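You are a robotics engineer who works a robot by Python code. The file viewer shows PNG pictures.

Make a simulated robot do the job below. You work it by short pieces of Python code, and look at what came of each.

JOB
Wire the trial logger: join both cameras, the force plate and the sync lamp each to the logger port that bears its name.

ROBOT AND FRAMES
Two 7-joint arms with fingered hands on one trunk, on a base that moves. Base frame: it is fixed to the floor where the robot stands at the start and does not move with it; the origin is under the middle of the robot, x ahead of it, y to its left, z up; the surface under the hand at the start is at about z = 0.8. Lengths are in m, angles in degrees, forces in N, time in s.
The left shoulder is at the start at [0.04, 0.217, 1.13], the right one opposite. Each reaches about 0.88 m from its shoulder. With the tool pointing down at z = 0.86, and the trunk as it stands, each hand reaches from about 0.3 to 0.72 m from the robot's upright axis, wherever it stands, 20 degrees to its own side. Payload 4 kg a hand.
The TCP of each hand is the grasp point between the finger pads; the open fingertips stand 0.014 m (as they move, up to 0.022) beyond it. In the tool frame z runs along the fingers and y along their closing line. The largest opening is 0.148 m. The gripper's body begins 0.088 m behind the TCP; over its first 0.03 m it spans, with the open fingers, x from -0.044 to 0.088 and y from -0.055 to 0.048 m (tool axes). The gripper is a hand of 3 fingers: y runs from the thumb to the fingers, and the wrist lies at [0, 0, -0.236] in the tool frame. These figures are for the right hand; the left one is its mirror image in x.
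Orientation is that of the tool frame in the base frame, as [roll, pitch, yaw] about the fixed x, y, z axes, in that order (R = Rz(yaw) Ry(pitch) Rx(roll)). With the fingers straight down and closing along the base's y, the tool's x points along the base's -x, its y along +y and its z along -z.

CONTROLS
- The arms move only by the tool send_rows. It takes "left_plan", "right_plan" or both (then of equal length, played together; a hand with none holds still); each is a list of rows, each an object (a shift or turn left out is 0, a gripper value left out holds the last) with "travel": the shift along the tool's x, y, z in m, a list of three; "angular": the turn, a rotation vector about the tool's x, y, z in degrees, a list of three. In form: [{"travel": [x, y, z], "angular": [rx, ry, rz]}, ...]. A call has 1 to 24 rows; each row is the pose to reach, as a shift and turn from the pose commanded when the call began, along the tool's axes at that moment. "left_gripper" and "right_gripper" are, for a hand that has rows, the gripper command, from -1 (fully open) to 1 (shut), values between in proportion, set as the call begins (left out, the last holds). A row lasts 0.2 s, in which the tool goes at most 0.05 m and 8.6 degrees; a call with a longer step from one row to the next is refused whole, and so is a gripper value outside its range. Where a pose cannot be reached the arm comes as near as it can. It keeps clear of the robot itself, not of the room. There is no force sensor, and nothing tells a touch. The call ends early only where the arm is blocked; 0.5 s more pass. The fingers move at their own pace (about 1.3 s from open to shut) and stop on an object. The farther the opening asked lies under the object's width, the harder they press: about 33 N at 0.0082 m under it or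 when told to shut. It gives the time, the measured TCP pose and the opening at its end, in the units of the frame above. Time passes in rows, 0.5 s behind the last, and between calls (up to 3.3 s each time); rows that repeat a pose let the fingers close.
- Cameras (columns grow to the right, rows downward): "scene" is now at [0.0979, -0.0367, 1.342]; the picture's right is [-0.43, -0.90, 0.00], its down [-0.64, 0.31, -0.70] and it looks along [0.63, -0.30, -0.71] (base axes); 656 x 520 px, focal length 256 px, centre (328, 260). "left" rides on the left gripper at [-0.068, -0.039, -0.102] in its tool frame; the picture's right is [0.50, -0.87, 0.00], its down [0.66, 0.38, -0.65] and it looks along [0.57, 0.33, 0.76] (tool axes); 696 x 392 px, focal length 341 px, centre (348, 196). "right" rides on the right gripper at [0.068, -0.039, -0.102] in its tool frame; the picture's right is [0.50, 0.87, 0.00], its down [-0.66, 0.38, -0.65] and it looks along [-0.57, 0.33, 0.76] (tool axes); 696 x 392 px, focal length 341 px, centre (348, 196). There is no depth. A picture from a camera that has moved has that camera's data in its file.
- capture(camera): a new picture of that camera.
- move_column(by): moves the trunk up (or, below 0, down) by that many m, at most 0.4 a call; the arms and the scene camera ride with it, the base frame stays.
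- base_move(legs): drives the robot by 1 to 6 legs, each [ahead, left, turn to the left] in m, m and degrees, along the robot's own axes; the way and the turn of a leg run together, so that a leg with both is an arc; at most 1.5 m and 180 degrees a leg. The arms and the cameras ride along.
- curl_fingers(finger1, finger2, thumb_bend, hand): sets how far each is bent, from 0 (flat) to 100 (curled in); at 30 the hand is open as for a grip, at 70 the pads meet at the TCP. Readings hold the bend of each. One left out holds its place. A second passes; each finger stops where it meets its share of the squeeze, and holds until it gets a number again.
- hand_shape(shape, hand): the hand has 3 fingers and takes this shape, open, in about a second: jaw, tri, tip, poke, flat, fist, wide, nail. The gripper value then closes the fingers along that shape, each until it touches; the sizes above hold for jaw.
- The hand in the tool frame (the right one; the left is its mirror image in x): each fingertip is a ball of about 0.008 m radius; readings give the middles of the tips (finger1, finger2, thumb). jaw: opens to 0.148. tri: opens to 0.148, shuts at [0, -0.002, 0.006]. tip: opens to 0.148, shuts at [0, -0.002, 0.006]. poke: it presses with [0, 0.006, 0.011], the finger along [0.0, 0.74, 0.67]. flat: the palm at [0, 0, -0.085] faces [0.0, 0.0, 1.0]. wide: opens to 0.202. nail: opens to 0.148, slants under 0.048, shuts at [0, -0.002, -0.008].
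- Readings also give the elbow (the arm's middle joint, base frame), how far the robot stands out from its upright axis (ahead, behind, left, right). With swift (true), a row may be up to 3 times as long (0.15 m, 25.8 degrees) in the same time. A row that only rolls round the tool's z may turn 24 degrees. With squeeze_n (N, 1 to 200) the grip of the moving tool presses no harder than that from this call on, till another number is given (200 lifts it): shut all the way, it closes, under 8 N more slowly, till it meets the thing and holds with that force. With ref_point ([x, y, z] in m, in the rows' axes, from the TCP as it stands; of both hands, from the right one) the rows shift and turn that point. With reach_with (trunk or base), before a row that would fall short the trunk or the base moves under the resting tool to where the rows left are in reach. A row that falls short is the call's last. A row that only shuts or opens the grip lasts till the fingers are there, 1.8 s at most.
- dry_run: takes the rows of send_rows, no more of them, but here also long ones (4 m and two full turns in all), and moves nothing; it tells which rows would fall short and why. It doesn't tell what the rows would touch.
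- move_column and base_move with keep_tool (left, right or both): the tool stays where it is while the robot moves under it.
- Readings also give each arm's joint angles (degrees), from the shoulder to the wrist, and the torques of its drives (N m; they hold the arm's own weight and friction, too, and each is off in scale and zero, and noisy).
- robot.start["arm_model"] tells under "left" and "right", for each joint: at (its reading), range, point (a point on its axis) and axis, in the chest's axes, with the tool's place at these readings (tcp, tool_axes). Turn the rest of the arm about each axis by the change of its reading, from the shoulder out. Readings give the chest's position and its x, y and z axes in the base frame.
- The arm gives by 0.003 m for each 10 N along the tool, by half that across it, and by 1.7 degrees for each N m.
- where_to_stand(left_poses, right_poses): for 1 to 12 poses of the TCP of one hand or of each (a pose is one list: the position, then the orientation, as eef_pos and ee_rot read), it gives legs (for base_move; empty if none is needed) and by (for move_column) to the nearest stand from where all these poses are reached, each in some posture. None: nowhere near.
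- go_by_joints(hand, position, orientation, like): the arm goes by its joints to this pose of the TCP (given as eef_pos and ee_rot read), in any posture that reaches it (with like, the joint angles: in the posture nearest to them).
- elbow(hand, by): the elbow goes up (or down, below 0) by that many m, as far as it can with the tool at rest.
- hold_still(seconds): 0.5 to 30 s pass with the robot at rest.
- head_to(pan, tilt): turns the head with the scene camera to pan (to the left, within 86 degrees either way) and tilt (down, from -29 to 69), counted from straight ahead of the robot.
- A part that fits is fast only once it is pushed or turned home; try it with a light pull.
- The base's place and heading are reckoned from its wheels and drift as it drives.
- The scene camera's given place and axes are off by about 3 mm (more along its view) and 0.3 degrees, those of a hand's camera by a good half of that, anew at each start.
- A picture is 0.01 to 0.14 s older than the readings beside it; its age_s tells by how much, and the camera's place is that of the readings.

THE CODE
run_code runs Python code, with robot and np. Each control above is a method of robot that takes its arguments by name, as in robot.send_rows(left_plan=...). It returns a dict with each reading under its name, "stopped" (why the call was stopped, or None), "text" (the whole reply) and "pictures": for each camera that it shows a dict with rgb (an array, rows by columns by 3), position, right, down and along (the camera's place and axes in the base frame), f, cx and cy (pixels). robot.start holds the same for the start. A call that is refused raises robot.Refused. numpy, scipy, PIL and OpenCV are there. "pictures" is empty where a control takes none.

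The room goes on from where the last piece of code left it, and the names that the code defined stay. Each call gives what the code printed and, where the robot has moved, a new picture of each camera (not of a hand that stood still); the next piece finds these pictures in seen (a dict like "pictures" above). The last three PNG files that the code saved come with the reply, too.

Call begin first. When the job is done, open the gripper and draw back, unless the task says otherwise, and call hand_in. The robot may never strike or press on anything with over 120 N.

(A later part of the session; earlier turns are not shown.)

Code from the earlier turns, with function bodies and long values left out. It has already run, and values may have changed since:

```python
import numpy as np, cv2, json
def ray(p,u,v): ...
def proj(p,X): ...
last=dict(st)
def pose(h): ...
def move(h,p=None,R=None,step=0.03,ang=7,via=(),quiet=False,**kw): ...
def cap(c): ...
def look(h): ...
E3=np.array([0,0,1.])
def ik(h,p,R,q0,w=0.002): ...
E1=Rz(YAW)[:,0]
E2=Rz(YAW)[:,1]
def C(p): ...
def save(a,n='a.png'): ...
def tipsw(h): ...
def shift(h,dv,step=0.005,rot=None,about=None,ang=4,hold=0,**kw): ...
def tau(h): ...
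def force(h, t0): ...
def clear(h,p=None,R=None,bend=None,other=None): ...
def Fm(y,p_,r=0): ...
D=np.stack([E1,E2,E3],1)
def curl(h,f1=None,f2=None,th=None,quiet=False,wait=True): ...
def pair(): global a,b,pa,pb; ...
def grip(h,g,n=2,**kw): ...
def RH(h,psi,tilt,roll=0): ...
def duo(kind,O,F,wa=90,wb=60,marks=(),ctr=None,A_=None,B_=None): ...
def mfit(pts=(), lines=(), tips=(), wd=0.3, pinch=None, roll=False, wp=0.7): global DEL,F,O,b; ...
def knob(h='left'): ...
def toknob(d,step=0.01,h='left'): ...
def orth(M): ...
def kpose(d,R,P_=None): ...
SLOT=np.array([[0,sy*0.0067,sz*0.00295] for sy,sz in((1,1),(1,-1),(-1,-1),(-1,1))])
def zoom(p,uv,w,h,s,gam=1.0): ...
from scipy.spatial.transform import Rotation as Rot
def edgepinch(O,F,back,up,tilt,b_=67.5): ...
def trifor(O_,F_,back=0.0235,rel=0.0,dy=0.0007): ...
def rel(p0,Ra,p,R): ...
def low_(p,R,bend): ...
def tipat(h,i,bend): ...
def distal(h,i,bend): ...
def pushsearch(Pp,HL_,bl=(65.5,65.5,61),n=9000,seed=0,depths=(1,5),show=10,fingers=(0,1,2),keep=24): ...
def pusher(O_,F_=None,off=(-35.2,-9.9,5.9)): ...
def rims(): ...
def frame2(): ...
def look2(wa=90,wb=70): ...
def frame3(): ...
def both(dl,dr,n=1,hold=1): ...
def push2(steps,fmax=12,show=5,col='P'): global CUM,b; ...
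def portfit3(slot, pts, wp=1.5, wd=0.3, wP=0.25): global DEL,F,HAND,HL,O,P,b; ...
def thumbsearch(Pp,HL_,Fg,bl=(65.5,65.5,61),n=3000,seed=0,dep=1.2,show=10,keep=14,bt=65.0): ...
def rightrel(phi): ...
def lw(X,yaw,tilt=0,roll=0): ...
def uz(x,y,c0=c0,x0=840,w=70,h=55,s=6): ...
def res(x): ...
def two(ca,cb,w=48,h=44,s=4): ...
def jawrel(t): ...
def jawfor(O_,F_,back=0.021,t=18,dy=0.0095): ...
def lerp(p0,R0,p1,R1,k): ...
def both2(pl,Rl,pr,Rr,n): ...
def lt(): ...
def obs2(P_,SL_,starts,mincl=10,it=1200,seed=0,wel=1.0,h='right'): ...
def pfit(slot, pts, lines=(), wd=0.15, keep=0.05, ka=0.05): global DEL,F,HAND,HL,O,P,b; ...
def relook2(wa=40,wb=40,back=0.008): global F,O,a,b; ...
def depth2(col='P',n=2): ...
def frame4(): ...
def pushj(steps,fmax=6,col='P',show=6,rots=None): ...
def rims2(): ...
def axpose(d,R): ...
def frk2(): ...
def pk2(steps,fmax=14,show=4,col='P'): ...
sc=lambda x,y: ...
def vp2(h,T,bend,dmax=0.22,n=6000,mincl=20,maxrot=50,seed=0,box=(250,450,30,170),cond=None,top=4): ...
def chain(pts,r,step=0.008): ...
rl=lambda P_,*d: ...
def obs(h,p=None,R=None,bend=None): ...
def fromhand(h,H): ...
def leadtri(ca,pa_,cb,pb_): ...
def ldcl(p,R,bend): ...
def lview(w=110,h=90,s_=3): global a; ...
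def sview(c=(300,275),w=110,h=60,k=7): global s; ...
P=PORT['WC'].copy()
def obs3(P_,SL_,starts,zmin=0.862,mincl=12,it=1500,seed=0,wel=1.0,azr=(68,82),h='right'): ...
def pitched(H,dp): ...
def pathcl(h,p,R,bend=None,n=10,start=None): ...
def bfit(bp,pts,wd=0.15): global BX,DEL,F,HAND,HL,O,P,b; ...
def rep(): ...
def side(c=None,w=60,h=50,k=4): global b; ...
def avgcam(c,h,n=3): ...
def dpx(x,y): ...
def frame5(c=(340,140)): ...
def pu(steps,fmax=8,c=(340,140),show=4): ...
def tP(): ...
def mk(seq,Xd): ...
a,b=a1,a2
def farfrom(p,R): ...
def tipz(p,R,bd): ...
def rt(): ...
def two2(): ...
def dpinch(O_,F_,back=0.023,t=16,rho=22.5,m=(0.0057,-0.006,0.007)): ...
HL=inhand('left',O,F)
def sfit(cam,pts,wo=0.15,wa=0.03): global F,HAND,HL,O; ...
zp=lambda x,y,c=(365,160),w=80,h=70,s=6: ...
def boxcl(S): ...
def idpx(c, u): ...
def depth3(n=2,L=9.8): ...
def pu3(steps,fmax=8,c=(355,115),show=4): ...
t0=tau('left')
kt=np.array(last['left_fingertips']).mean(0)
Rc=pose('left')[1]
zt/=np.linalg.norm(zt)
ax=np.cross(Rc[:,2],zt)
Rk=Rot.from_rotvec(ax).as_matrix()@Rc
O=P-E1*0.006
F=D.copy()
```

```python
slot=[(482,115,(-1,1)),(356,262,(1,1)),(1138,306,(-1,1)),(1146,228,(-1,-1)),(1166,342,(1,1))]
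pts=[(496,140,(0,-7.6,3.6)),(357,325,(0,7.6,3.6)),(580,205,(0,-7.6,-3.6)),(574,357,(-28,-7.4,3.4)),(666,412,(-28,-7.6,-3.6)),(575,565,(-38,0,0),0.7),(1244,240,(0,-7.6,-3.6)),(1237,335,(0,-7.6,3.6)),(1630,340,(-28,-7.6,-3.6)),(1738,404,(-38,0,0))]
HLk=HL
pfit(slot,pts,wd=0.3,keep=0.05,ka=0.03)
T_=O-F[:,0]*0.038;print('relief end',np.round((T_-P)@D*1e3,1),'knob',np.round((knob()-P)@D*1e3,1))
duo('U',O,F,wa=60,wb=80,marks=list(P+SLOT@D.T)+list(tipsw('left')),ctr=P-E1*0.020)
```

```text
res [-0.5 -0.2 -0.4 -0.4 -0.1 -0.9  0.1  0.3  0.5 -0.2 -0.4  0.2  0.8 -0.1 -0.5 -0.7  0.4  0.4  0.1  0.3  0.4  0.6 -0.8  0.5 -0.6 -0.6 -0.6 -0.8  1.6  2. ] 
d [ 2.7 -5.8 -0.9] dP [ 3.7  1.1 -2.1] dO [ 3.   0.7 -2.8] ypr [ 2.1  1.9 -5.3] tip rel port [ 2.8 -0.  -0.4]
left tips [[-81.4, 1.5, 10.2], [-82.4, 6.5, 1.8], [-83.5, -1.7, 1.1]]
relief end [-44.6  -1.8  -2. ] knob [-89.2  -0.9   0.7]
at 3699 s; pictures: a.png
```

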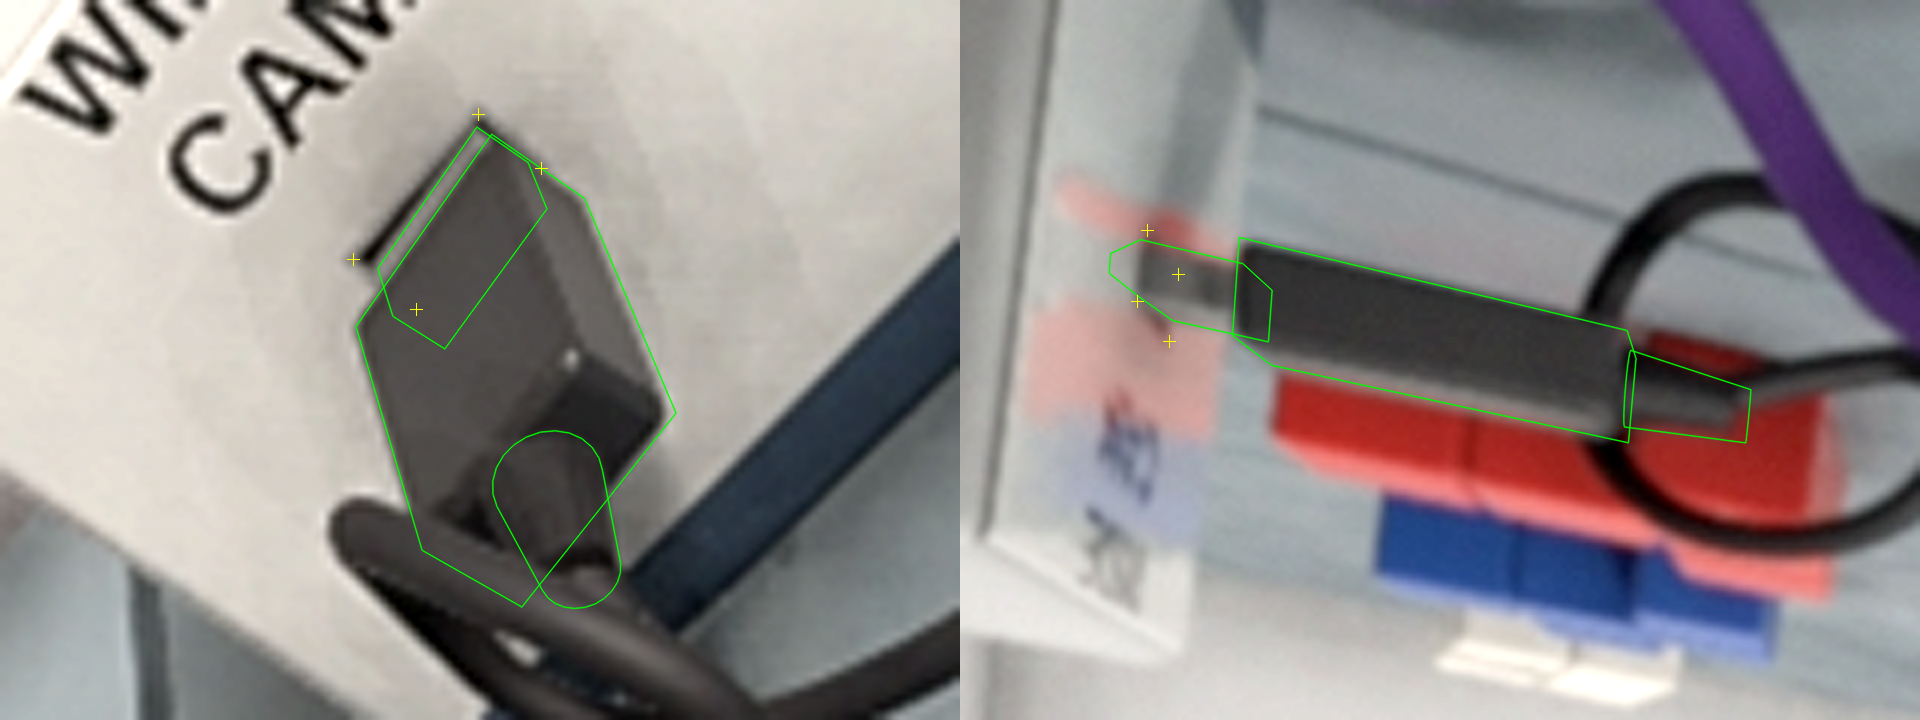

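```python
def frk3():
    l=C(look('left'));r=dict(b);r['rgb']=cap('right')['rgb']
    A=zoom(l,(352,105),56,56,4,gam=0.7);B=zoom(r,proj(r,P-E1*0.034),112,62,2,gam=0.7)[::-1,::-1][:,:448]
    return np.vstack([A,B])
def pk3(steps,fmax=14,show=4):
    ims=[]
    for d in steps:
        shift('left',D@np.array(d)*1e-3,step=0.0015,hold=1);F_=force('left',t0)
        print('knob',np.round((knob()-P)@D*1e3,1),'F',np.round(F_,1),'depth',depth3());ims.append(frk3())
        if np.linalg.norm(F_)>fmax or last.get('stopped'): break
    save(np.hstack(ims[-show:]),'a.png')
toknob((-76,-1.5,-1.5),step=0.003)
t0=tau('left')
pk3([(3,0,0),(3,0,0),(3,0,0),(3,0,0)],fmax=4)
```

```text
knob [-72.8   0.   -0.8] F [-1.9  0.3  0.3] depth 6.2
knob [-70.5  -1.    0.2] F [-2.3 -0.2  0.5] depth 5.9
knob [-68.9  -0.2   1. ] F [-1.7 -0.5 -0.1] depth 3.8
knob [-63.2  -0.   -0.2] F [-0.9  0.2 -0.1] depth 2.0
at 3706 s; pictures: scene, left, a.png
```

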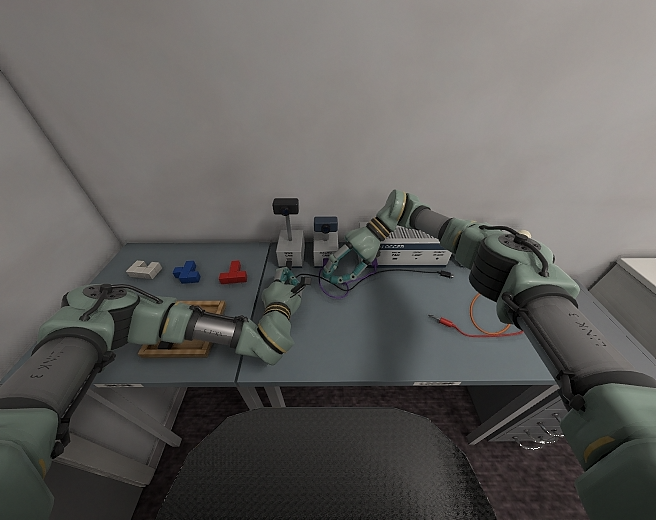

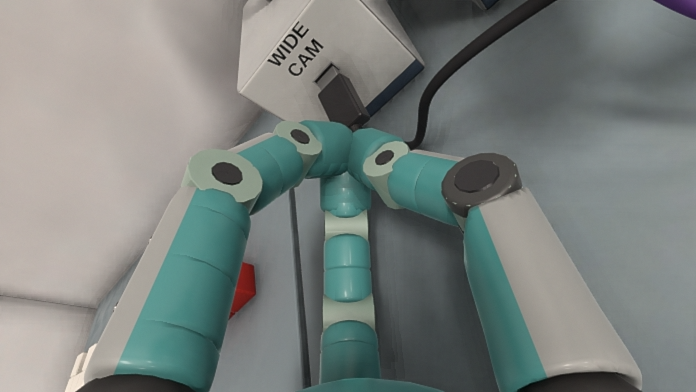

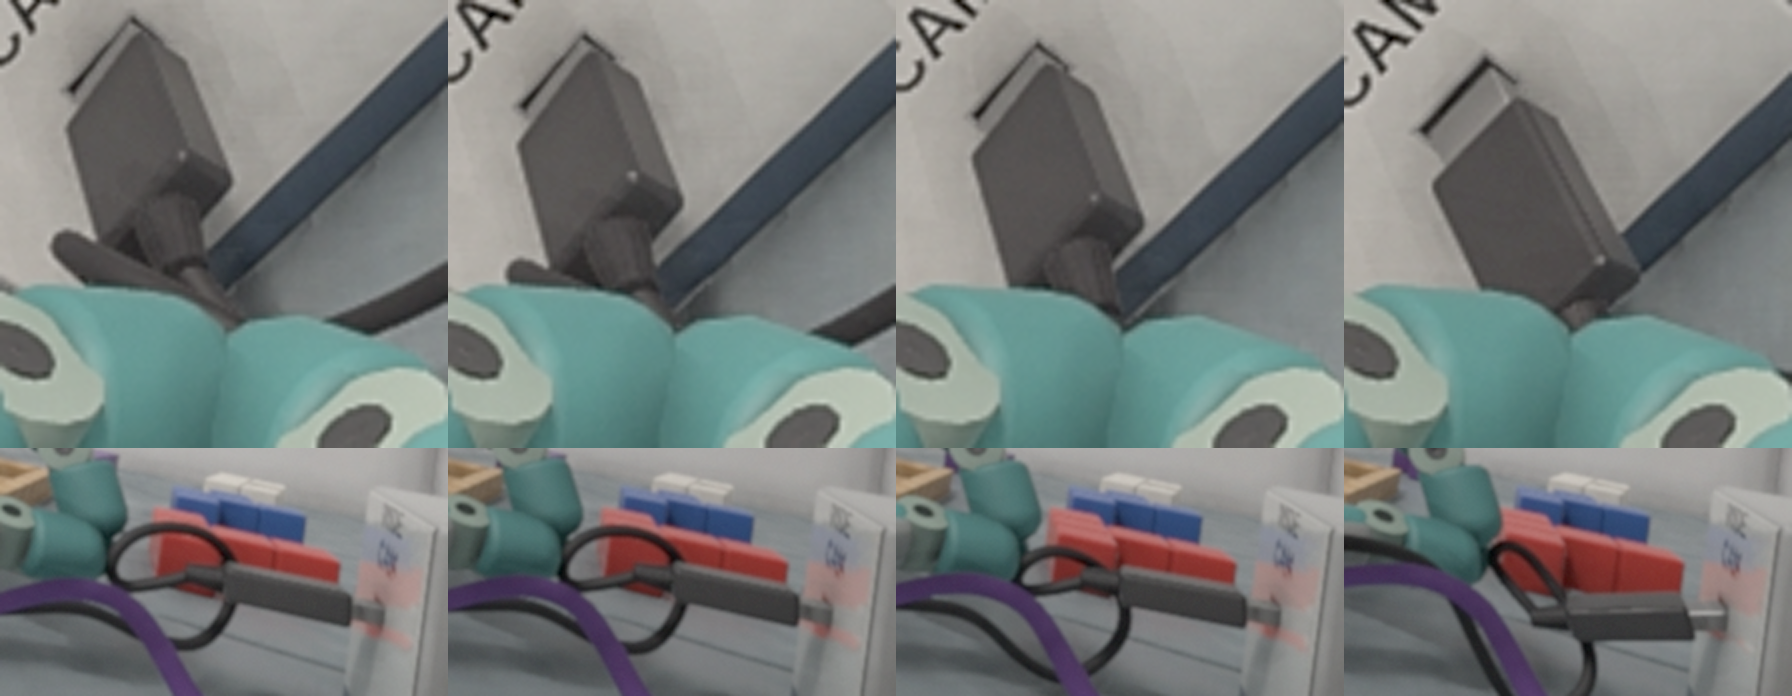

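```python
a=C(look('left'));b=dict(b);b['rgb']=cap('right')['rgb']
F=Fm(3,13,-5);O=P-F[:,0]*0.0075
duo('U',O,F,wa=60,wb=96,marks=list(P+SLOT@D.T)+list(tipsw('left')),ctr=P-E1*0.030)
```

```text
at 3707 s; pictures: scene, a.png
```

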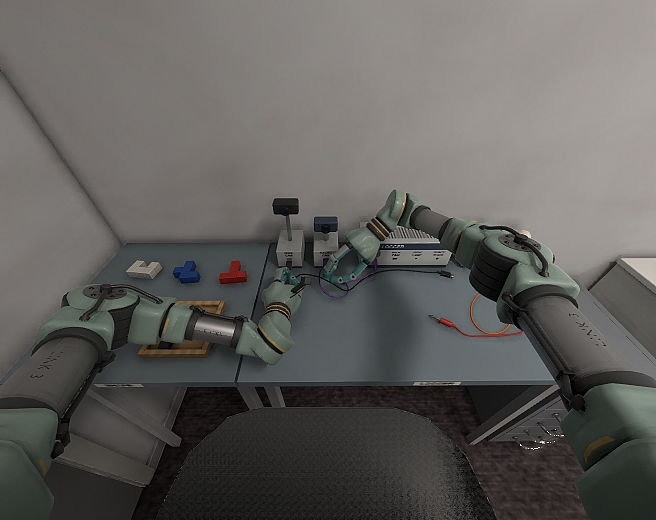

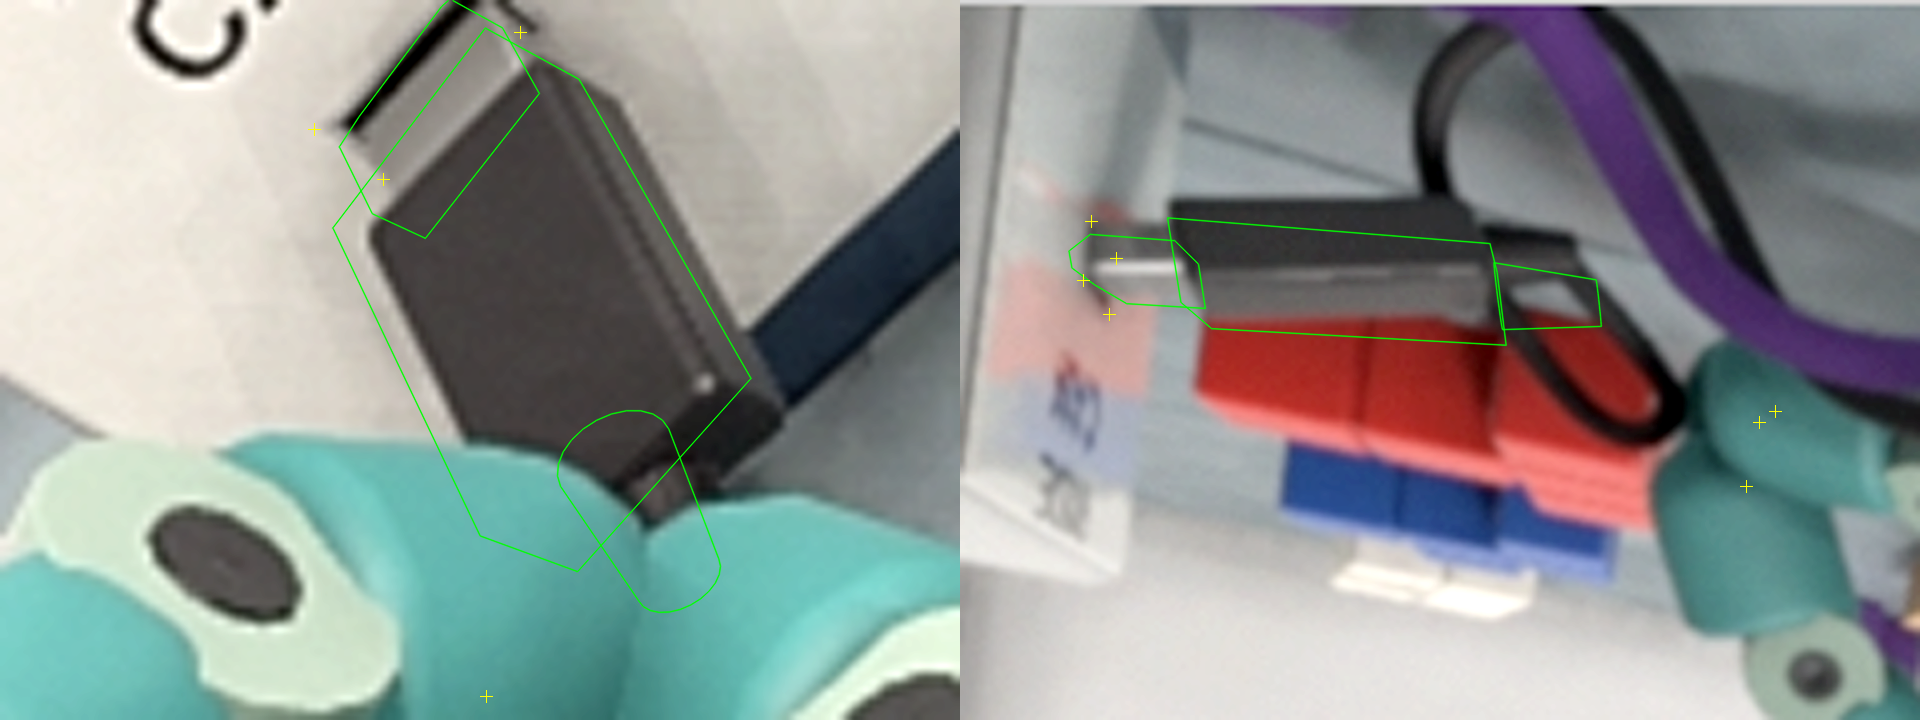

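```python
pk3([(0,0,3),(0,0,3),(0,0.5,3)],fmax=4)
```

```text
knob [-64.   -1.6   4. ] F [ 1.  -0.5 -0.7] depth 2.0
knob [-65.   -2.1   5.4] F [-0.5 -0.4 -0.4] depth 2.0
knob [-64.2  -1.7   9.1] F [-1.5  0.5 -0.1] depth 2.0
at 3711 s; pictures: scene, left, a.png
```

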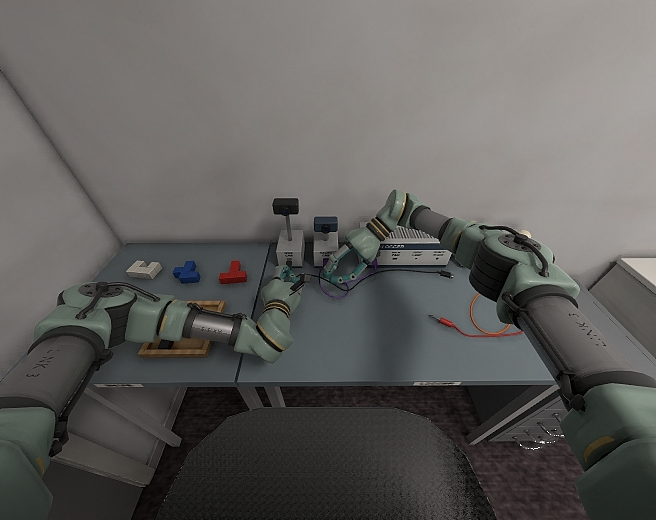

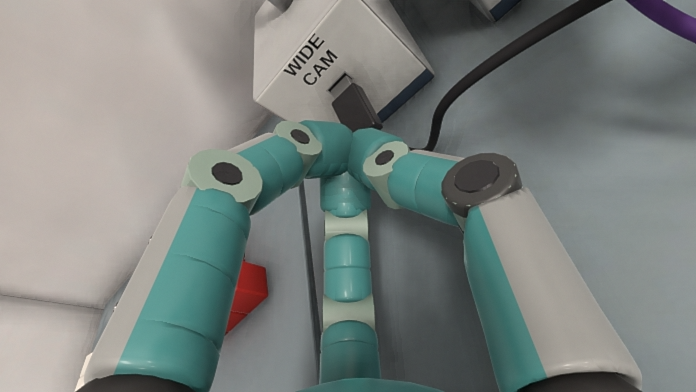

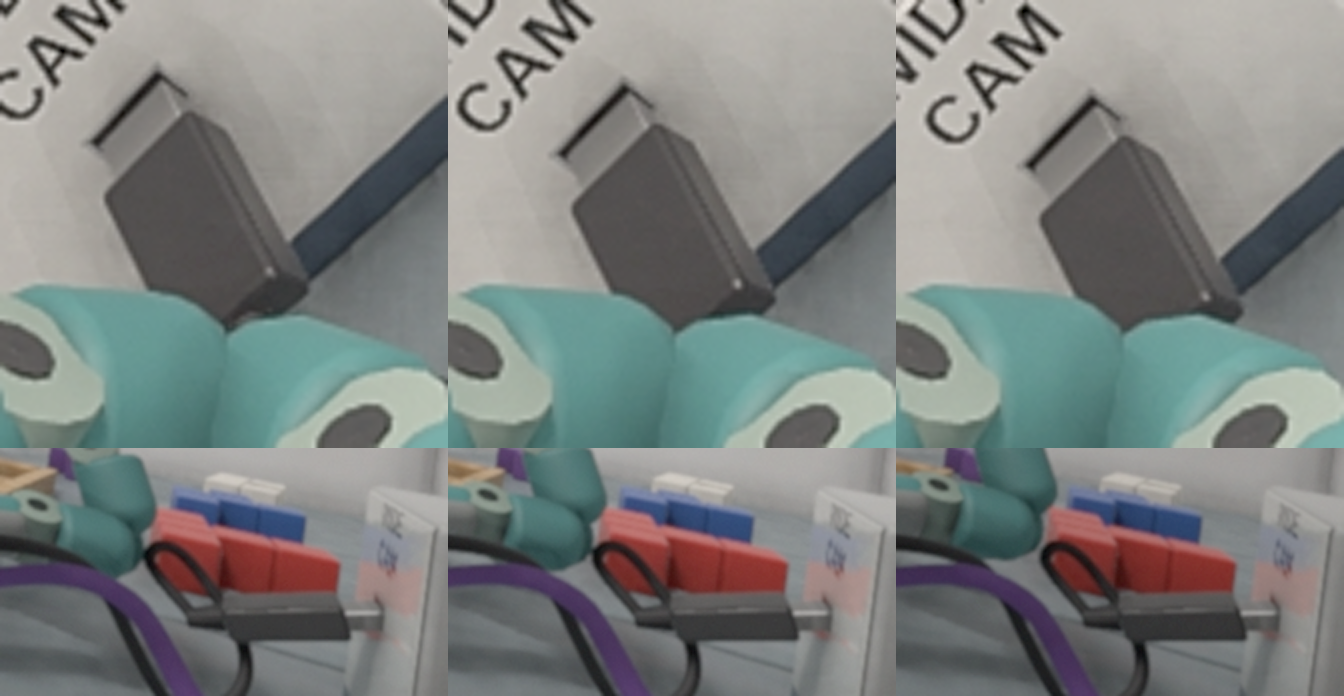

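```python
shift('left',D@np.array((-22,0,8))*1e-3,step=0.004)
curl('left',52,58,55)
a=C(look('left'));b=dict(b);b['rgb']=cap('right')['rgb']
F=Fm(3,17,2);O=P-F[:,0]*0.0078-E3*0.001
duo('U',O,F,wa=68,wb=96,marks=list(P+SLOT@D.T)+list(tipsw('left')),ctr=P-E1*0.030-E3*0.008)
```

```text
bend [52.0, 57.0, 55.0] tips [[-36.4, 20.4, 6.0], [27.9, 16.4, 5.8], [-0.3, -36.6, 5.6]]
at 3716 s; pictures: scene, left, a.png
```

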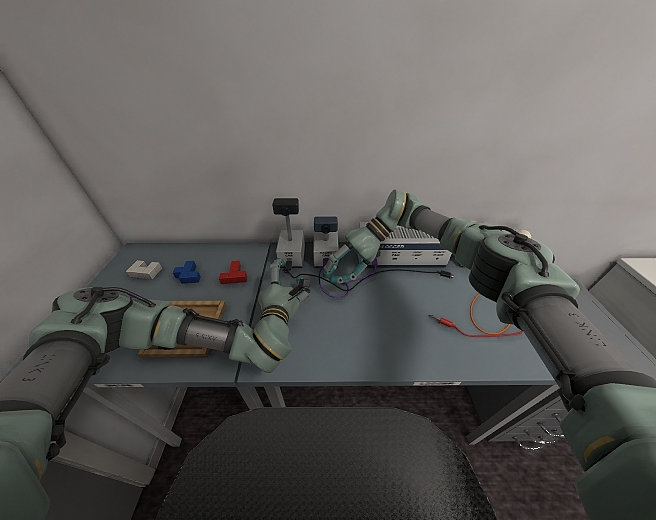

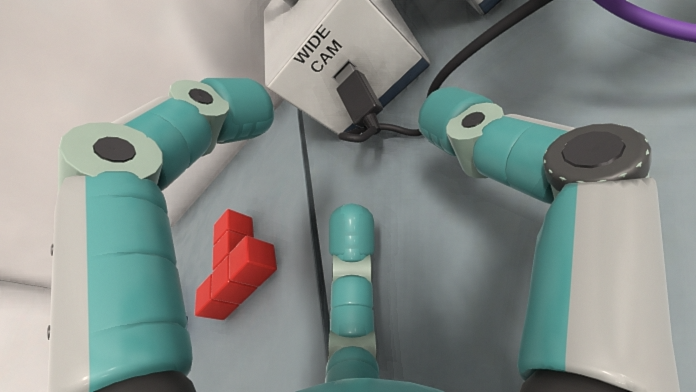

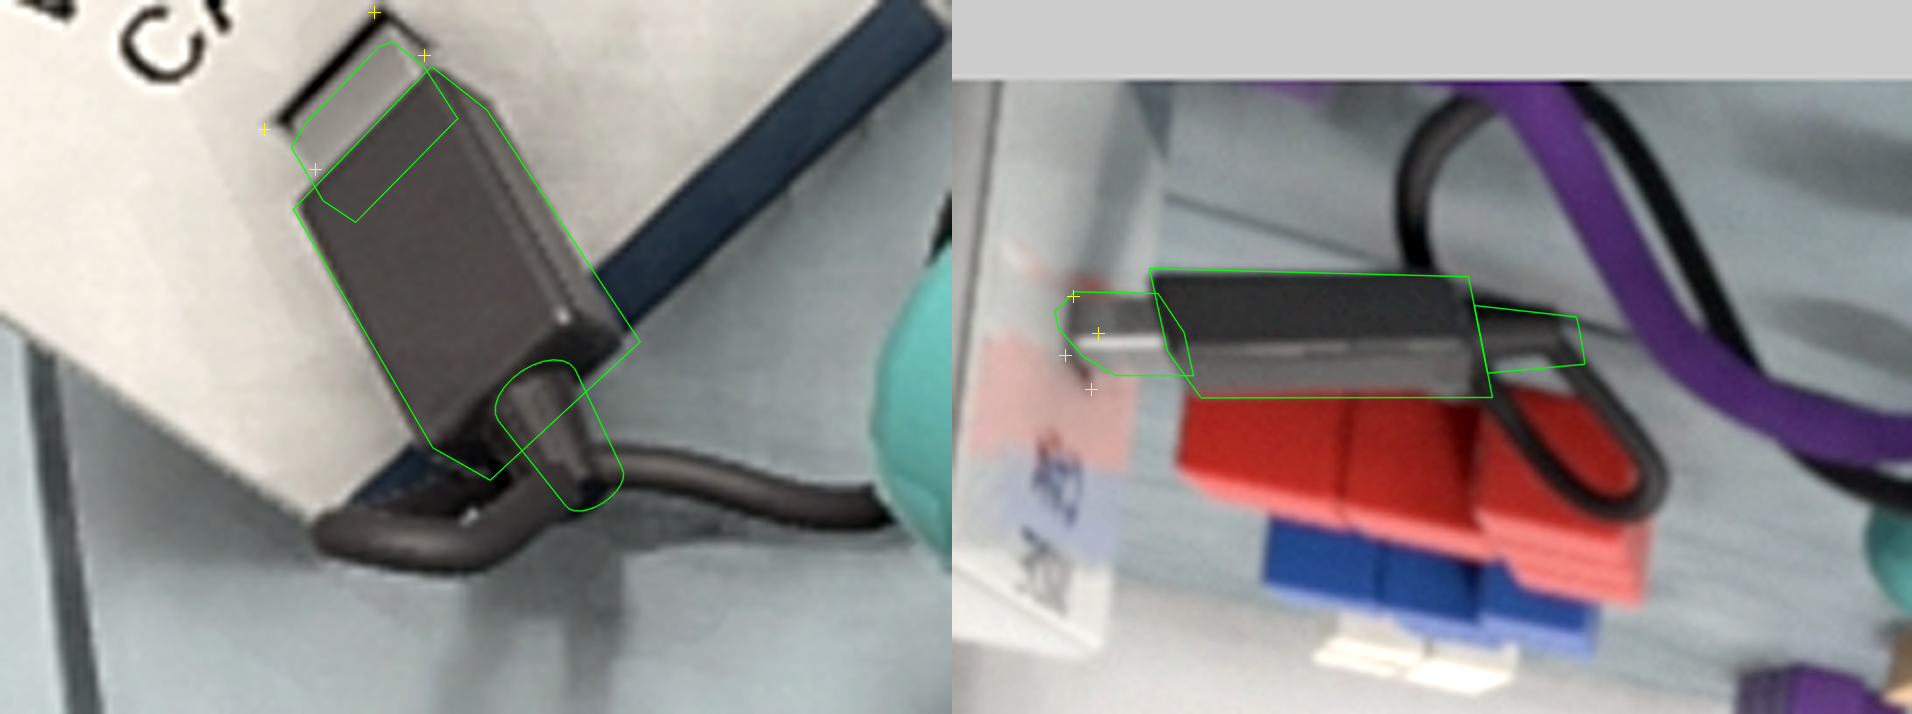

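```python
slot=[(384,12,(-1,1)),(274,122,(1,1)),(436,50,(-1,-1)),(1068,356,(-1,1)),(1076,290,(-1,-1)),(1090,385,(1,1))]
pts=[(437,72,(0,-7.6,3.6)),(298,208,(0,7.6,3.6)),(490,108,(0,-7.6,-3.6)),(565,317,(-28,-7.4,3.4)),(625,338,(-28,-7.6,-3.6)),(425,450,(-28,7.6,3.6)),(585,490,(-38,0,0),0.7),(1153,270,(0,-7.6,-3.6)),(1168,345,(0,-7.6,3.6)),(1200,396,(0,7.6,3.6)),(1450,277,(-28,-7.6,-3.6)),(1470,340,(-28,-7.6,3.6)),(1560,332,(-38,0,0))]
pfit(slot,pts,wd=0.3,keep=0.05,ka=0.03)
la=[dpx(*u)[1] for u in [(575,490),(480,555),(400,555),(325,530)]];lb=[dpx(*u)[1] for u in [(1585,380),(1620,420),(1655,470),(1640,508),(1600,508)]]
LA=leadtri(a,la,b,lb)
la=[dpx(*u)[1] for u in [(325,530),(400,505),(450,485),(540,470),(620,465),(720,470),(850,505),(880,505)]];lb=[dpx(*u)[1] for u in [(1570,490),(1530,455),(1500,410),(1450,330),(1420,260),(1410,190),(1440,125),(1500,90),(1600,100),(1680,240),(1760,400)]]
LB=leadtri(a,la,b,lb)
print(np.round((np.vstack([LA,LB])-P)@D*1e3))
duo('U',O,F,wa=68,wb=96,marks=list(LA)+list(LB),ctr=P-E1*0.030-E3*0.008)
```

```text
res [-0.1 -0.6  0.2  0.2 -0.5  0.  -0.1 -1.  -0.2  0.7  0.6 -0.2 -0.9  0.2  0.1 -0.9 -1.7  0.5  1.8  0.2 -0.2  1.5  1.2 -0.9 -0.2 -0.1 -0.9  0.7 -0.3  0.  -1.4
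 -1.   1.3 -0.1  0.4  0.6  0.7  0.2] 
d [ 2.2 -6.  -0.5] dP [ 3.7  0.3 -2.2] dO [ 4.1  1.2 -2. ] ypr [ 1.1 18.6  3.3] tip rel port [ 2.   0.7 -0.1]
left tips [[-51.0, 12.9, 80.0], [-83.6, 24.2, 25.7], [-78.8, -33.8, 40.2]]
[-39.6   4.7   4. ] 0.0
[-42.5   5.    8.7] 0.0
[-45.2   5.9  14.6] 0.0
[-42.9   9.7  18.2] 0.1
[-38.7  12.6  17.2] 0.0
[-35.8  13.7  14.6] 0.0
[-32.4  15.3   9.7] 0.1
[-30.1  14.2   4.5] 0.1
[-26.6  10.8  -4. ] 0.0
[-25.1   7.8 -11. ] 0.0
[-25.7   3.2 -17.1] 0.1
[-29.9  -3.5 -21.6] 0.1
[-36.3  -8.9 -23.3] 0.1
[-45.2 -15.  -19.7] 1.1
[-50.8 -15.3  -5. ] 0.2
[-55.8 -15.2  12.7] 0.1
[[-46.   4. -12.]
 [-50.   4.  -8.]
 [-55.   5.  -3.]
 [-54.   8.   1.]
 [-50.  11.   2.]
 [-46.  13.   0.]
 [-41.  15.  -3.]
 [-37.  14.  -8.]
 [-31.  11. -15.]
 [-28.   9. -21.]
 [-26.   4. -27.]
 [-28.  -2. -33.]
 [-34.  -7. -37.]
 [-43. -14. -37.]
 [-53. -15. -25.]
 [-63. -16. -10.]]
at 3716 s; pictures: a.png
```

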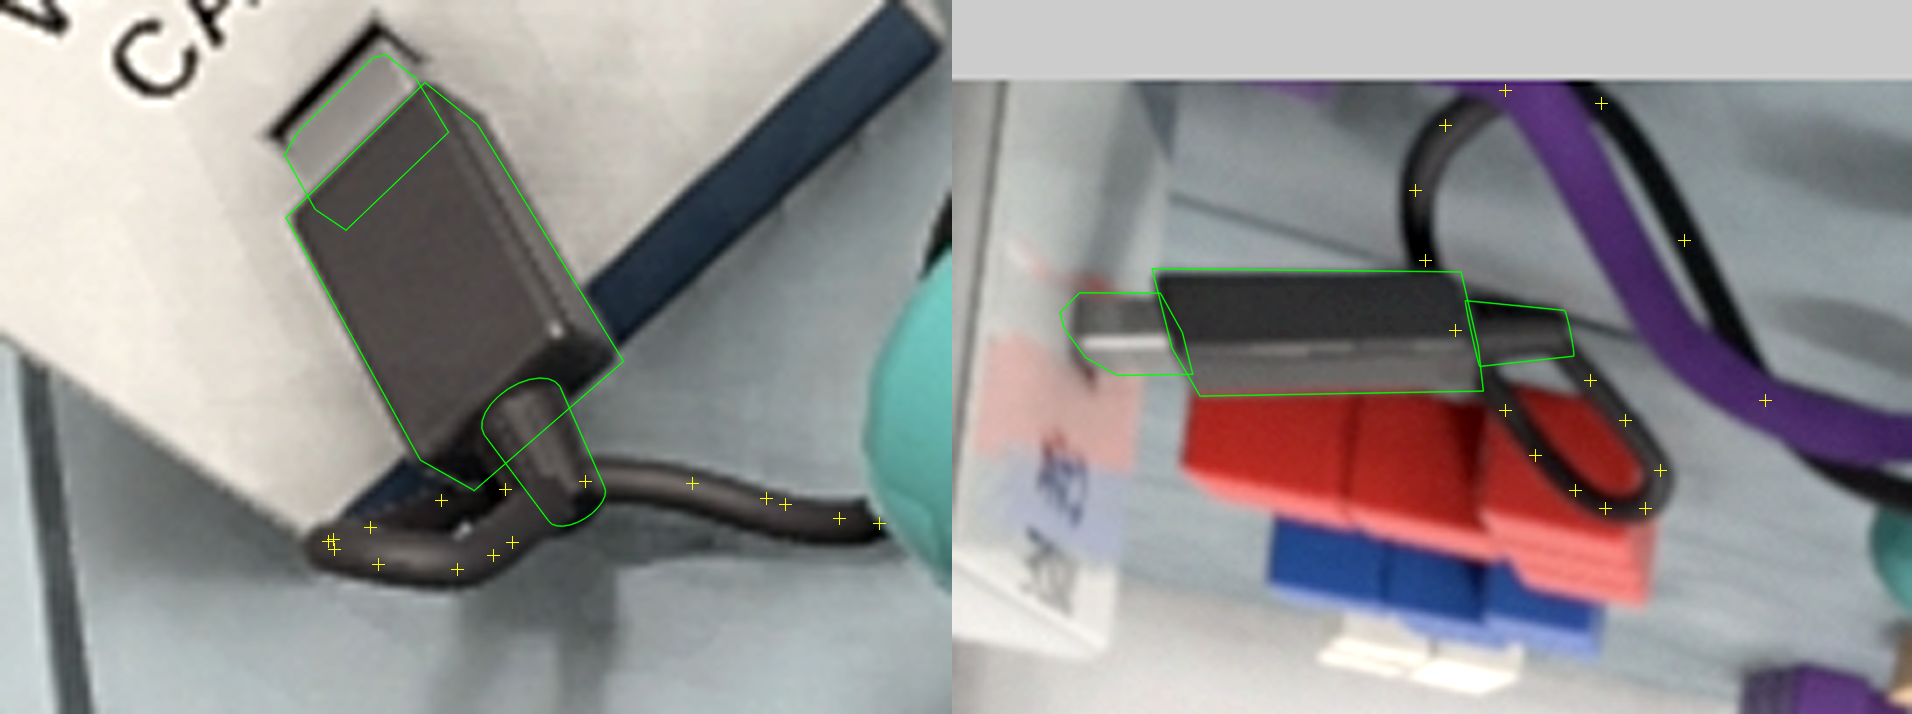

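```python
print(P)
la=[(420,132),(428,100),(445,75),(470,52),(510,25),(555,0)]
lb=[dpx(*u)[1] for u in [(1680,240),(1760,400),(1830,465),(1900,500)]]
la2=[dpx(*u)[1] for u in [(620,475),(720,480),(850,520),(880,520)]]+[np.array(u,float) for u in la]
LC=leadtri(a,la2,b,lb);print(np.round((LC-P)@D*1e3))
def Rf1(pitch,roll=0):
    z=D@np.array([np.cos(np.radians(pitch)),0,-np.sin(np.radians(pitch))]);up=D@np.array([np.sin(np.radians(pitch)),0,np.cos(np.radians(pitch))]);lf=E2
    u=up*np.cos(np.radians(roll))+lf*np.sin(np.radians(roll))   # f1 direction
    w=np.cross(z,u)
    A=np.stack([[-.866,.5,0],[0,0,1],np.cross([0,0,1],[-.866,.5,0])],1)
    return orth(np.stack([u,z,w],1)@np.linalg.inv(A))
for pt,ro in [(13,0),(17,0),(20,0),(20,-8),(24,0)]:
    R_=Rf1(pt,ro);print(pt,ro,clear('left',kpose((-58,1,-14),R_),R_,(69,70,70)),clear('left',kpose((-45,0,0),R_),R_,(69,70,70)),np.round(ik('left',kpose((-58,1,-14),R_),R_,np.array(last['left_joint angles']))[0]))
```

```text
[0.7231 0.1363 0.8386]
[-49.3 -22.9  -2.2] 0.0
[-55.2 -15.1  12.7] 0.1
[-61.1 -17.5  20.9] 0.1
[-66.  -27.4  27.7] 0.0
[[-52. -23. -22.]
 [-63. -16. -10.]
 [-71. -19.  -4.]
 [-77. -30.   1.]]
13 0 {'desk': 0, 'WC': 49, 'other': 30} {'desk': 14, 'WC': 36, 'other': 19} [  74.   25. -120.  104.   16. -101. -149.]
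17 0 {'desk': 3, 'WC': 49, 'other': 26} {'desk': 17, 'WC': 36, 'other': 16} [  77.   25. -122.  105.   21.  -99. -150.]
20 0 {'desk': 4, 'WC': 48, 'other': 23} {'desk': 18, 'WC': 35, 'other': 15} [  79.   25. -122.  106.   24.  -97. -151.]
20 -8 {'desk': 1, 'WC': 48, 'other': 23} {'desk': 15, 'WC': 35, 'other': 12} [  82.   23. -126.  106.   26.  -97. -155.]
24 0 {'desk': 5, 'WC': 48, 'other': 19} {'desk': 19, 'WC': 35, 'other': 14} [  82.   25. -123.  107.   29.  -93. -152.]
at 3716 s; pictures: none, as the robot has not moved
```

```python
def allsol(ca,pa_,cb,pb_):
    pa_=np.array(pa_,float);A_=np.vstack([np.linspace(u,v,30) for u,v in zip(pa_[:-1],pa_[1:])]);RA=[ray(ca,*u) for u in A_]
    for u in pb_:
        o2,d2=ray(cb,*u);E=[];Xs=[]
        for o1,d1 in RA:
            t=np.linalg.lstsq(np.stack([d1,-d2],1),o2-o1,rcond=None)[0];X1=o1+d1*t[0];X2=o2+d2*t[1];E.append(np.linalg.norm(X1-X2));Xs.append((X1+X2)/2)
        E=np.array(E);ks=[k for k in range(len(E)) if E[k]<0.002 and E[k]==E[max(0,k-8):k+9].min()]
        print(np.round(u),[(np.round((Xs[k]-P)@D*1e3).tolist(),round(E[k]*1e3,1)) for k in ks])
allsol(a,la2,b,[dpx(*u)[1] for u in [(1600,100),(1640,160),(1680,240),(1720,320),(1760,400),(1830,465),(1900,500)]])
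sc=C(look('scene'))
save(np.hstack([zoom(sc,(315,280),50,40,8,gam=0.8),zoom(b,(200,90),160,80,4,gam=0.7)[::-1,::-1][:640,:1100]]),'a.png')
```

```text
[171.   4.] [([-43.0, -14.0, -37.0], np.float64(0.2)), ([-43.0, -14.0, -37.0], np.float64(0.2)), ([-43.0, -63.0, -18.0], np.float64(0.1))]
[179.  16.] [([-47.0, -15.0, -32.0], np.float64(0.0)), ([-47.0, -16.0, -32.0], np.float64(0.0)), ([-46.0, -61.0, -15.0], np.float64(0.1))]
[187.  32.] [([-53.0, -15.0, -25.0], np.float64(0.1)), ([-52.0, -23.0, -22.0], np.float64(0.0)), ([-51.0, -56.0, -11.0], np.float64(0.1))]
[195.  48.] [([-58.0, -16.0, -17.0], np.float64(0.0)), ([-57.0, -30.0, -13.0], np.float64(0.1)), ([-55.0, -48.0, -7.0], np.float64(0.1))]
[203.  64.] [([-63.0, -16.0, -10.0], np.float64(0.1)), ([-61.0, -45.0, -2.0], np.float64(1.5)), ([-61.0, -45.0, -2.0], np.float64(1.5))]
[217.  77.] [([-71.0, -19.0, -4.0], np.float64(0.1)), ([-67.0, -46.0, 3.0], np.float64(0.5)), ([-67.0, -46.0, 3.0], np.float64(0.5))]
[231.  84.] [([-78.0, -23.0, -1.0], np.float64(0.1)), ([-77.0, -30.0, 1.0], np.float64(0.0)), ([-73.0, -56.0, 7.0], np.float64(0.0))]
Traceback (most recent call last):
  File "code881", line 10, in <module>
    sc=C(look('scene'))
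         ~~~~^^^^^^^^^
  File "code15", line 3, in look
    upd(robot.hold_still(seconds=0.5));p=cap(h);p=dict(p);p['eef']=pose(h);p['q']=list(last[h+'_joint angles']);p['hand']=h;return p
                                                                   ~~~~^^^
  File "code5", line 9, in pose
    def pose(h): return np.array(last[h+'_eef_pos']),rpy2R(last[h+'_ee_rot'])
                                 ~~~~^^^^^^^^^^^^^^
KeyError: 'scene_eef_pos'
at 3717 s; pictures: scene
```

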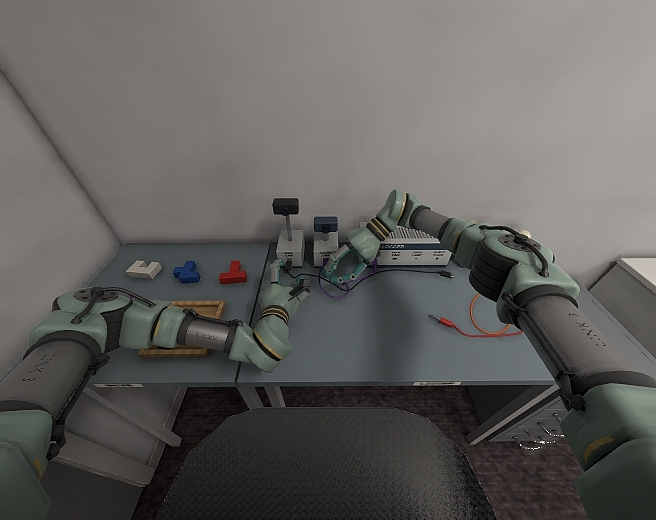

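```python
grip('left',1.0,n=8,squeeze_n=33);kt=np.array(last['left_fingertips']).mean(0)
Rk=Rf1(17,1)
move('left',kpose((-86,1,8),Rk),Rk,step=0.005,ang=3)
t0=tau('left')
move('left',kpose((-76,1,-10),Rk),Rk,step=0.003,ang=3)
print(np.round(force('left',t0),1),np.round((knob()-P)@D*1e3,1))
a=C(look('left'));b=dict(b);b['rgb']=cap('right')['rgb']
duo('U',O,F,wa=68,wb=96,marks=list(tipsw('left')),ctr=P-E1*0.045-E3*0.008)
```

```text
g 1.0 width 0.0057 bend [66.0, 70.0, 68.0] tips [[-13.8, 8.1, 6.3], [5.2, 3.2, 6.9], [0.4, -11.1, 5.7]]
left at [0.6312 0.146  0.8473] err mm [ 0.2 -0.8  1.1] deg [0.3 0.2 0.4] q [72.7, 29.2, -113.2, 114.3, 22.7, -106.7, -154.0]
left at [0.6407 0.146  0.8266] err mm [-0.2  0.1 -1.6] deg [-0.2 -0.1 -0.2] q [72.7, 28.2, -116.2, 110.2, 19.3, -102.6, -152.1]
[-3.1  0.5  0.1] [-78.1   2.4 -12. ]
at 3723 s; pictures: scene, left, a.png
```

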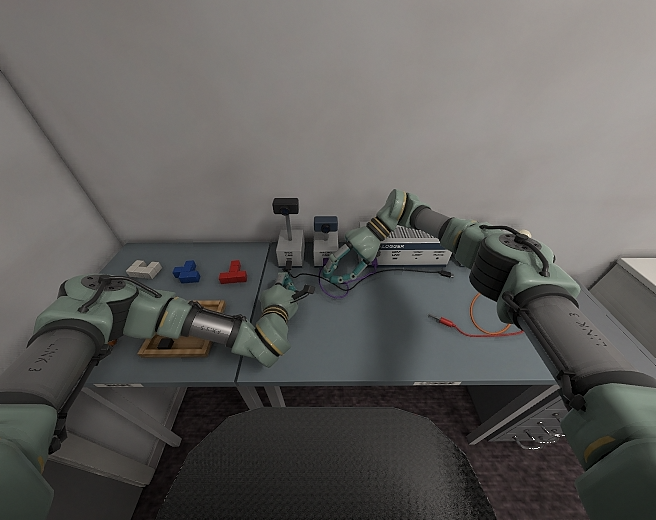

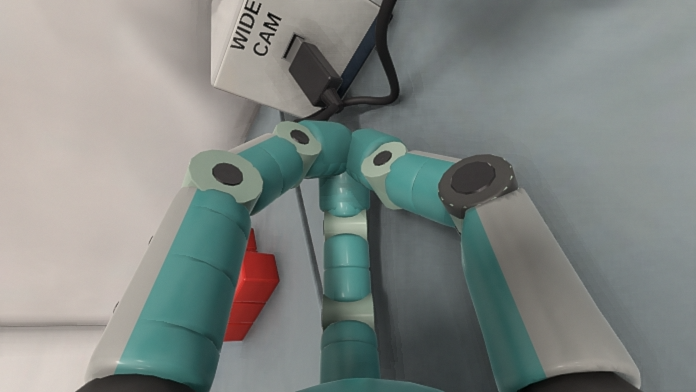

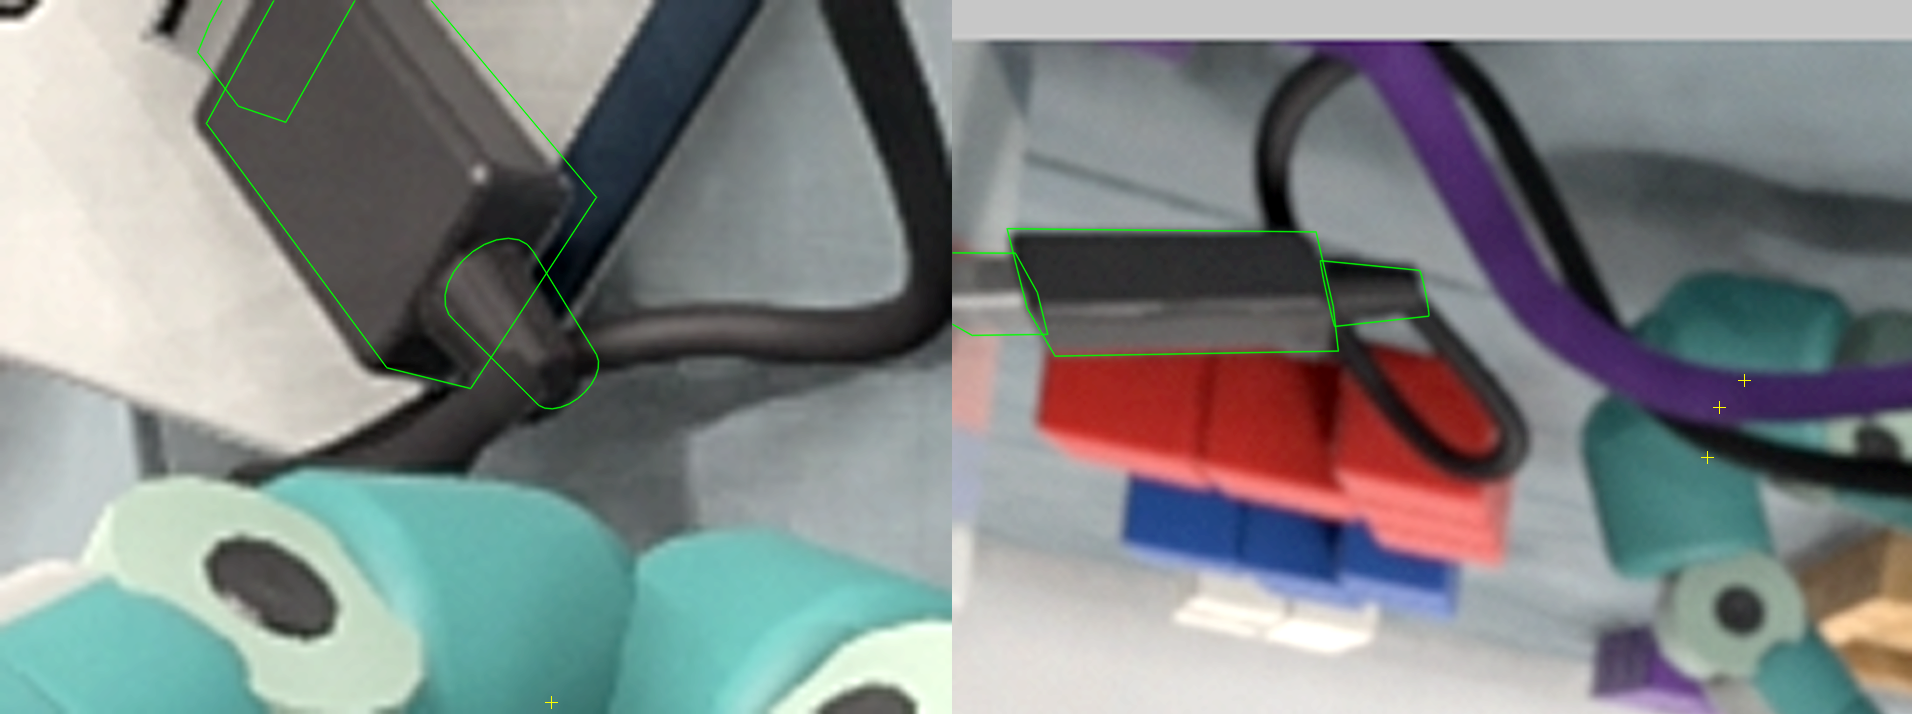

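```python
print(last['left_bend'],np.round(np.array(last['left_fingertips'])*1e3,1).tolist())
O_old=O.copy()
pts=[(195,122,(0,7.6,3.6)),(480,174,(-28,-7.4,3.4)),(572,190,(-28,-7.6,-3.6)),(368,365,(-28,7.6,3.6)),(552,380,(-38,0,0),0.7),(1010,232,(0,-7.6,-3.6)),(1025,310,(0,-7.6,3.6)),(1055,352,(0,7.6,3.6)),(1308,236,(-28,-7.6,-3.6)),(1326,300,(-28,-7.6,3.6)),(1416,292,(-38,0,0))]
mfit(pts,tips=[(1662,452,1.0)],roll=True,wd=0.05)
P=P+(O-O_old);print(P)
T_=O-F[:,0]*0.038;print('relief end',np.round((T_-P)@D*1e3,1),'knob',np.round((knob()-P)@D*1e3,1),np.round((tipsw('left')-P)@D*1e3,1))
duo('U',O,F,wa=68,wb=96,marks=list(tipsw('left')),ctr=P-E1*0.045-E3*0.008)
```

```text
[70.0, 71.0, 70.0] [[-7.2, 3.0, 4.2], [3.1, 4.2, 5.1], [0.4, -4.8, 4.6]]
d [-3.9 -8.9  3.9] dO [-1.9  0.1  1.9] ypr [ 1.9 18.1  2.8] res [-0.2  0.   2.1 -0.1 -0.   1.   1.1 -0.  -0.4 -0.4 -0.   1.1  0.3 -0.7 -0.2 -0.4 -0.2  1.1 -0.9  1.2 -0.9  0.7  2.2 -3.5]
right tips [[-95.9, -128.4, 78.2], [-89.4, -114.7, 92.4], [-77.3, -119.6, 75.1]] 
left tips [[-65.8, 4.3, 16.5], [-69.7, 10.0, 8.7], [-71.6, 0.8, 7.9]]
[0.7213 0.1364 0.8406]
relief end [-43.1  -0.7 -14.9] knob [-76.3   2.7 -13.8] [[-74.8   1.8  -7.7]
 [-76.4   7.8 -16. ]
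 [-77.5  -1.4 -17.7]]
at 3723 s; pictures: a.png
```

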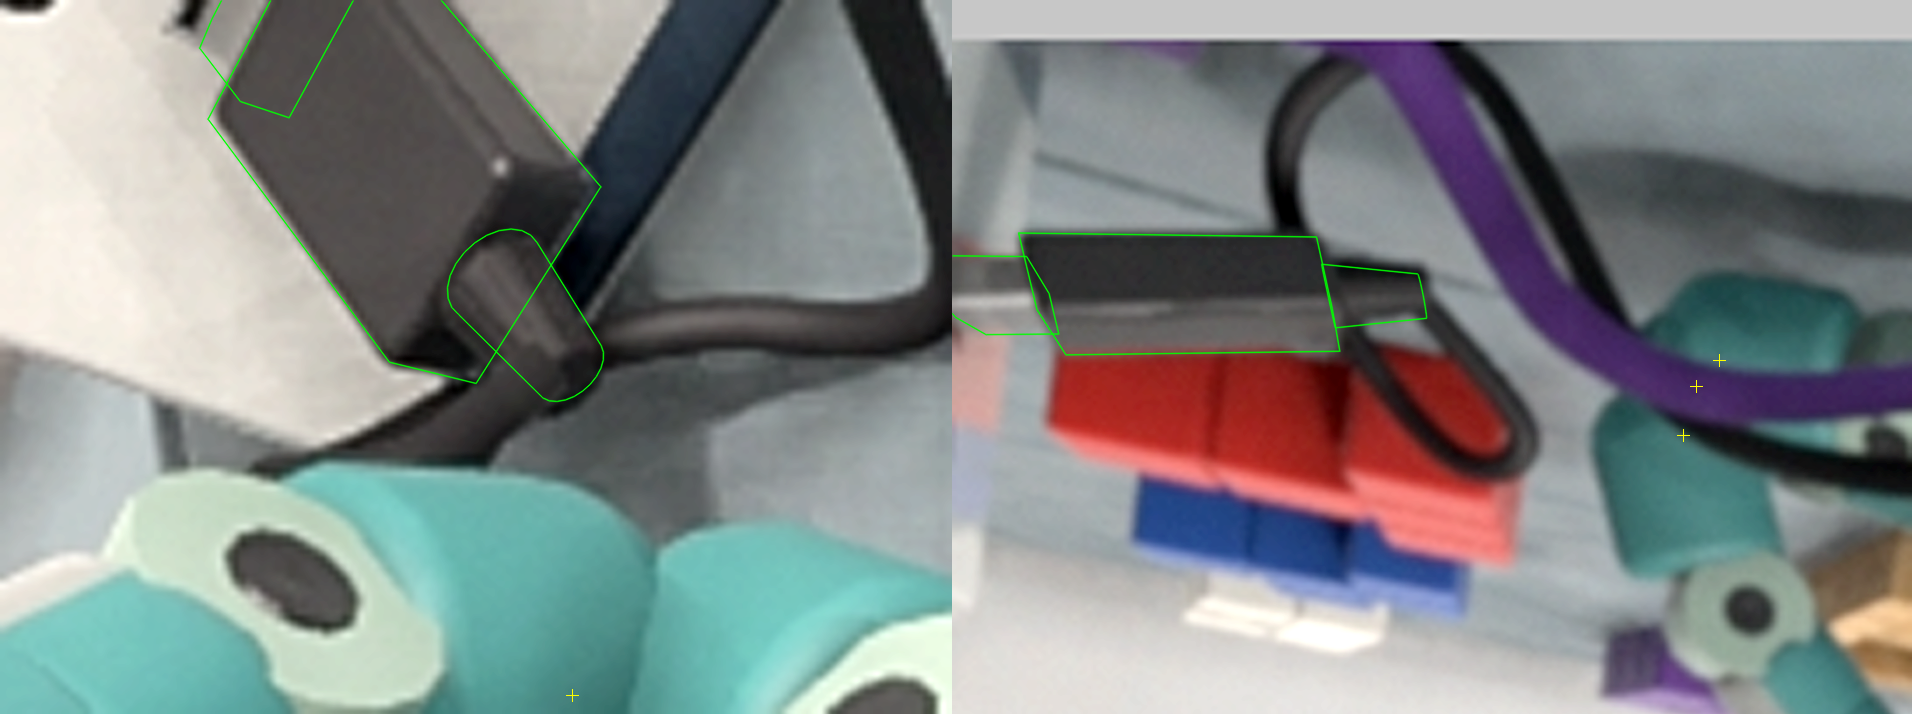

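```python
curl('left',56,70.5,70)
def vee(): return tipsw('left')[1:].mean(0)
def tovee(d,step=0.003): shift('left',P+D@np.array(d)*1e-3-vee(),step=step)
print(np.round((tipsw('left')-P)@D*1e3,1),clear('left'))
t0=tau('left')
tovee((-62,-0.5,-17.5))
print(np.round((tipsw('left')-P)@D*1e3,1),clear('left'),np.round(force('left',t0),1))
a=C(look('left'));b=dict(b);b['rgb']=cap('right')['rgb']
duo('U',O,F,wa=68,wb=96,marks=list(tipsw('left')),ctr=P-E1*0.04-E3*0.008)
```

```text
bend [56.0, 70.0, 70.0] tips [[-29.2, 17.5, 6.5], [6.3, 5.1, 6.4], [0.0, -7.5, 5.7]]
[[-65.    4.   16.8]
 [-75.9  10.2 -18.7]
 [-76.7  -3.9 -19. ]] {'desk': 4, 'WC': 57, 'other': 42}
[[-49.8   1.2  17.8]
 [-60.6   7.4 -17.7]
 [-61.5  -6.7 -18. ]] {'desk': 5, 'WC': 42, 'other': 28} [-1.4  0.5  0.9]
at 3726 s; pictures: scene, left, a.png
```

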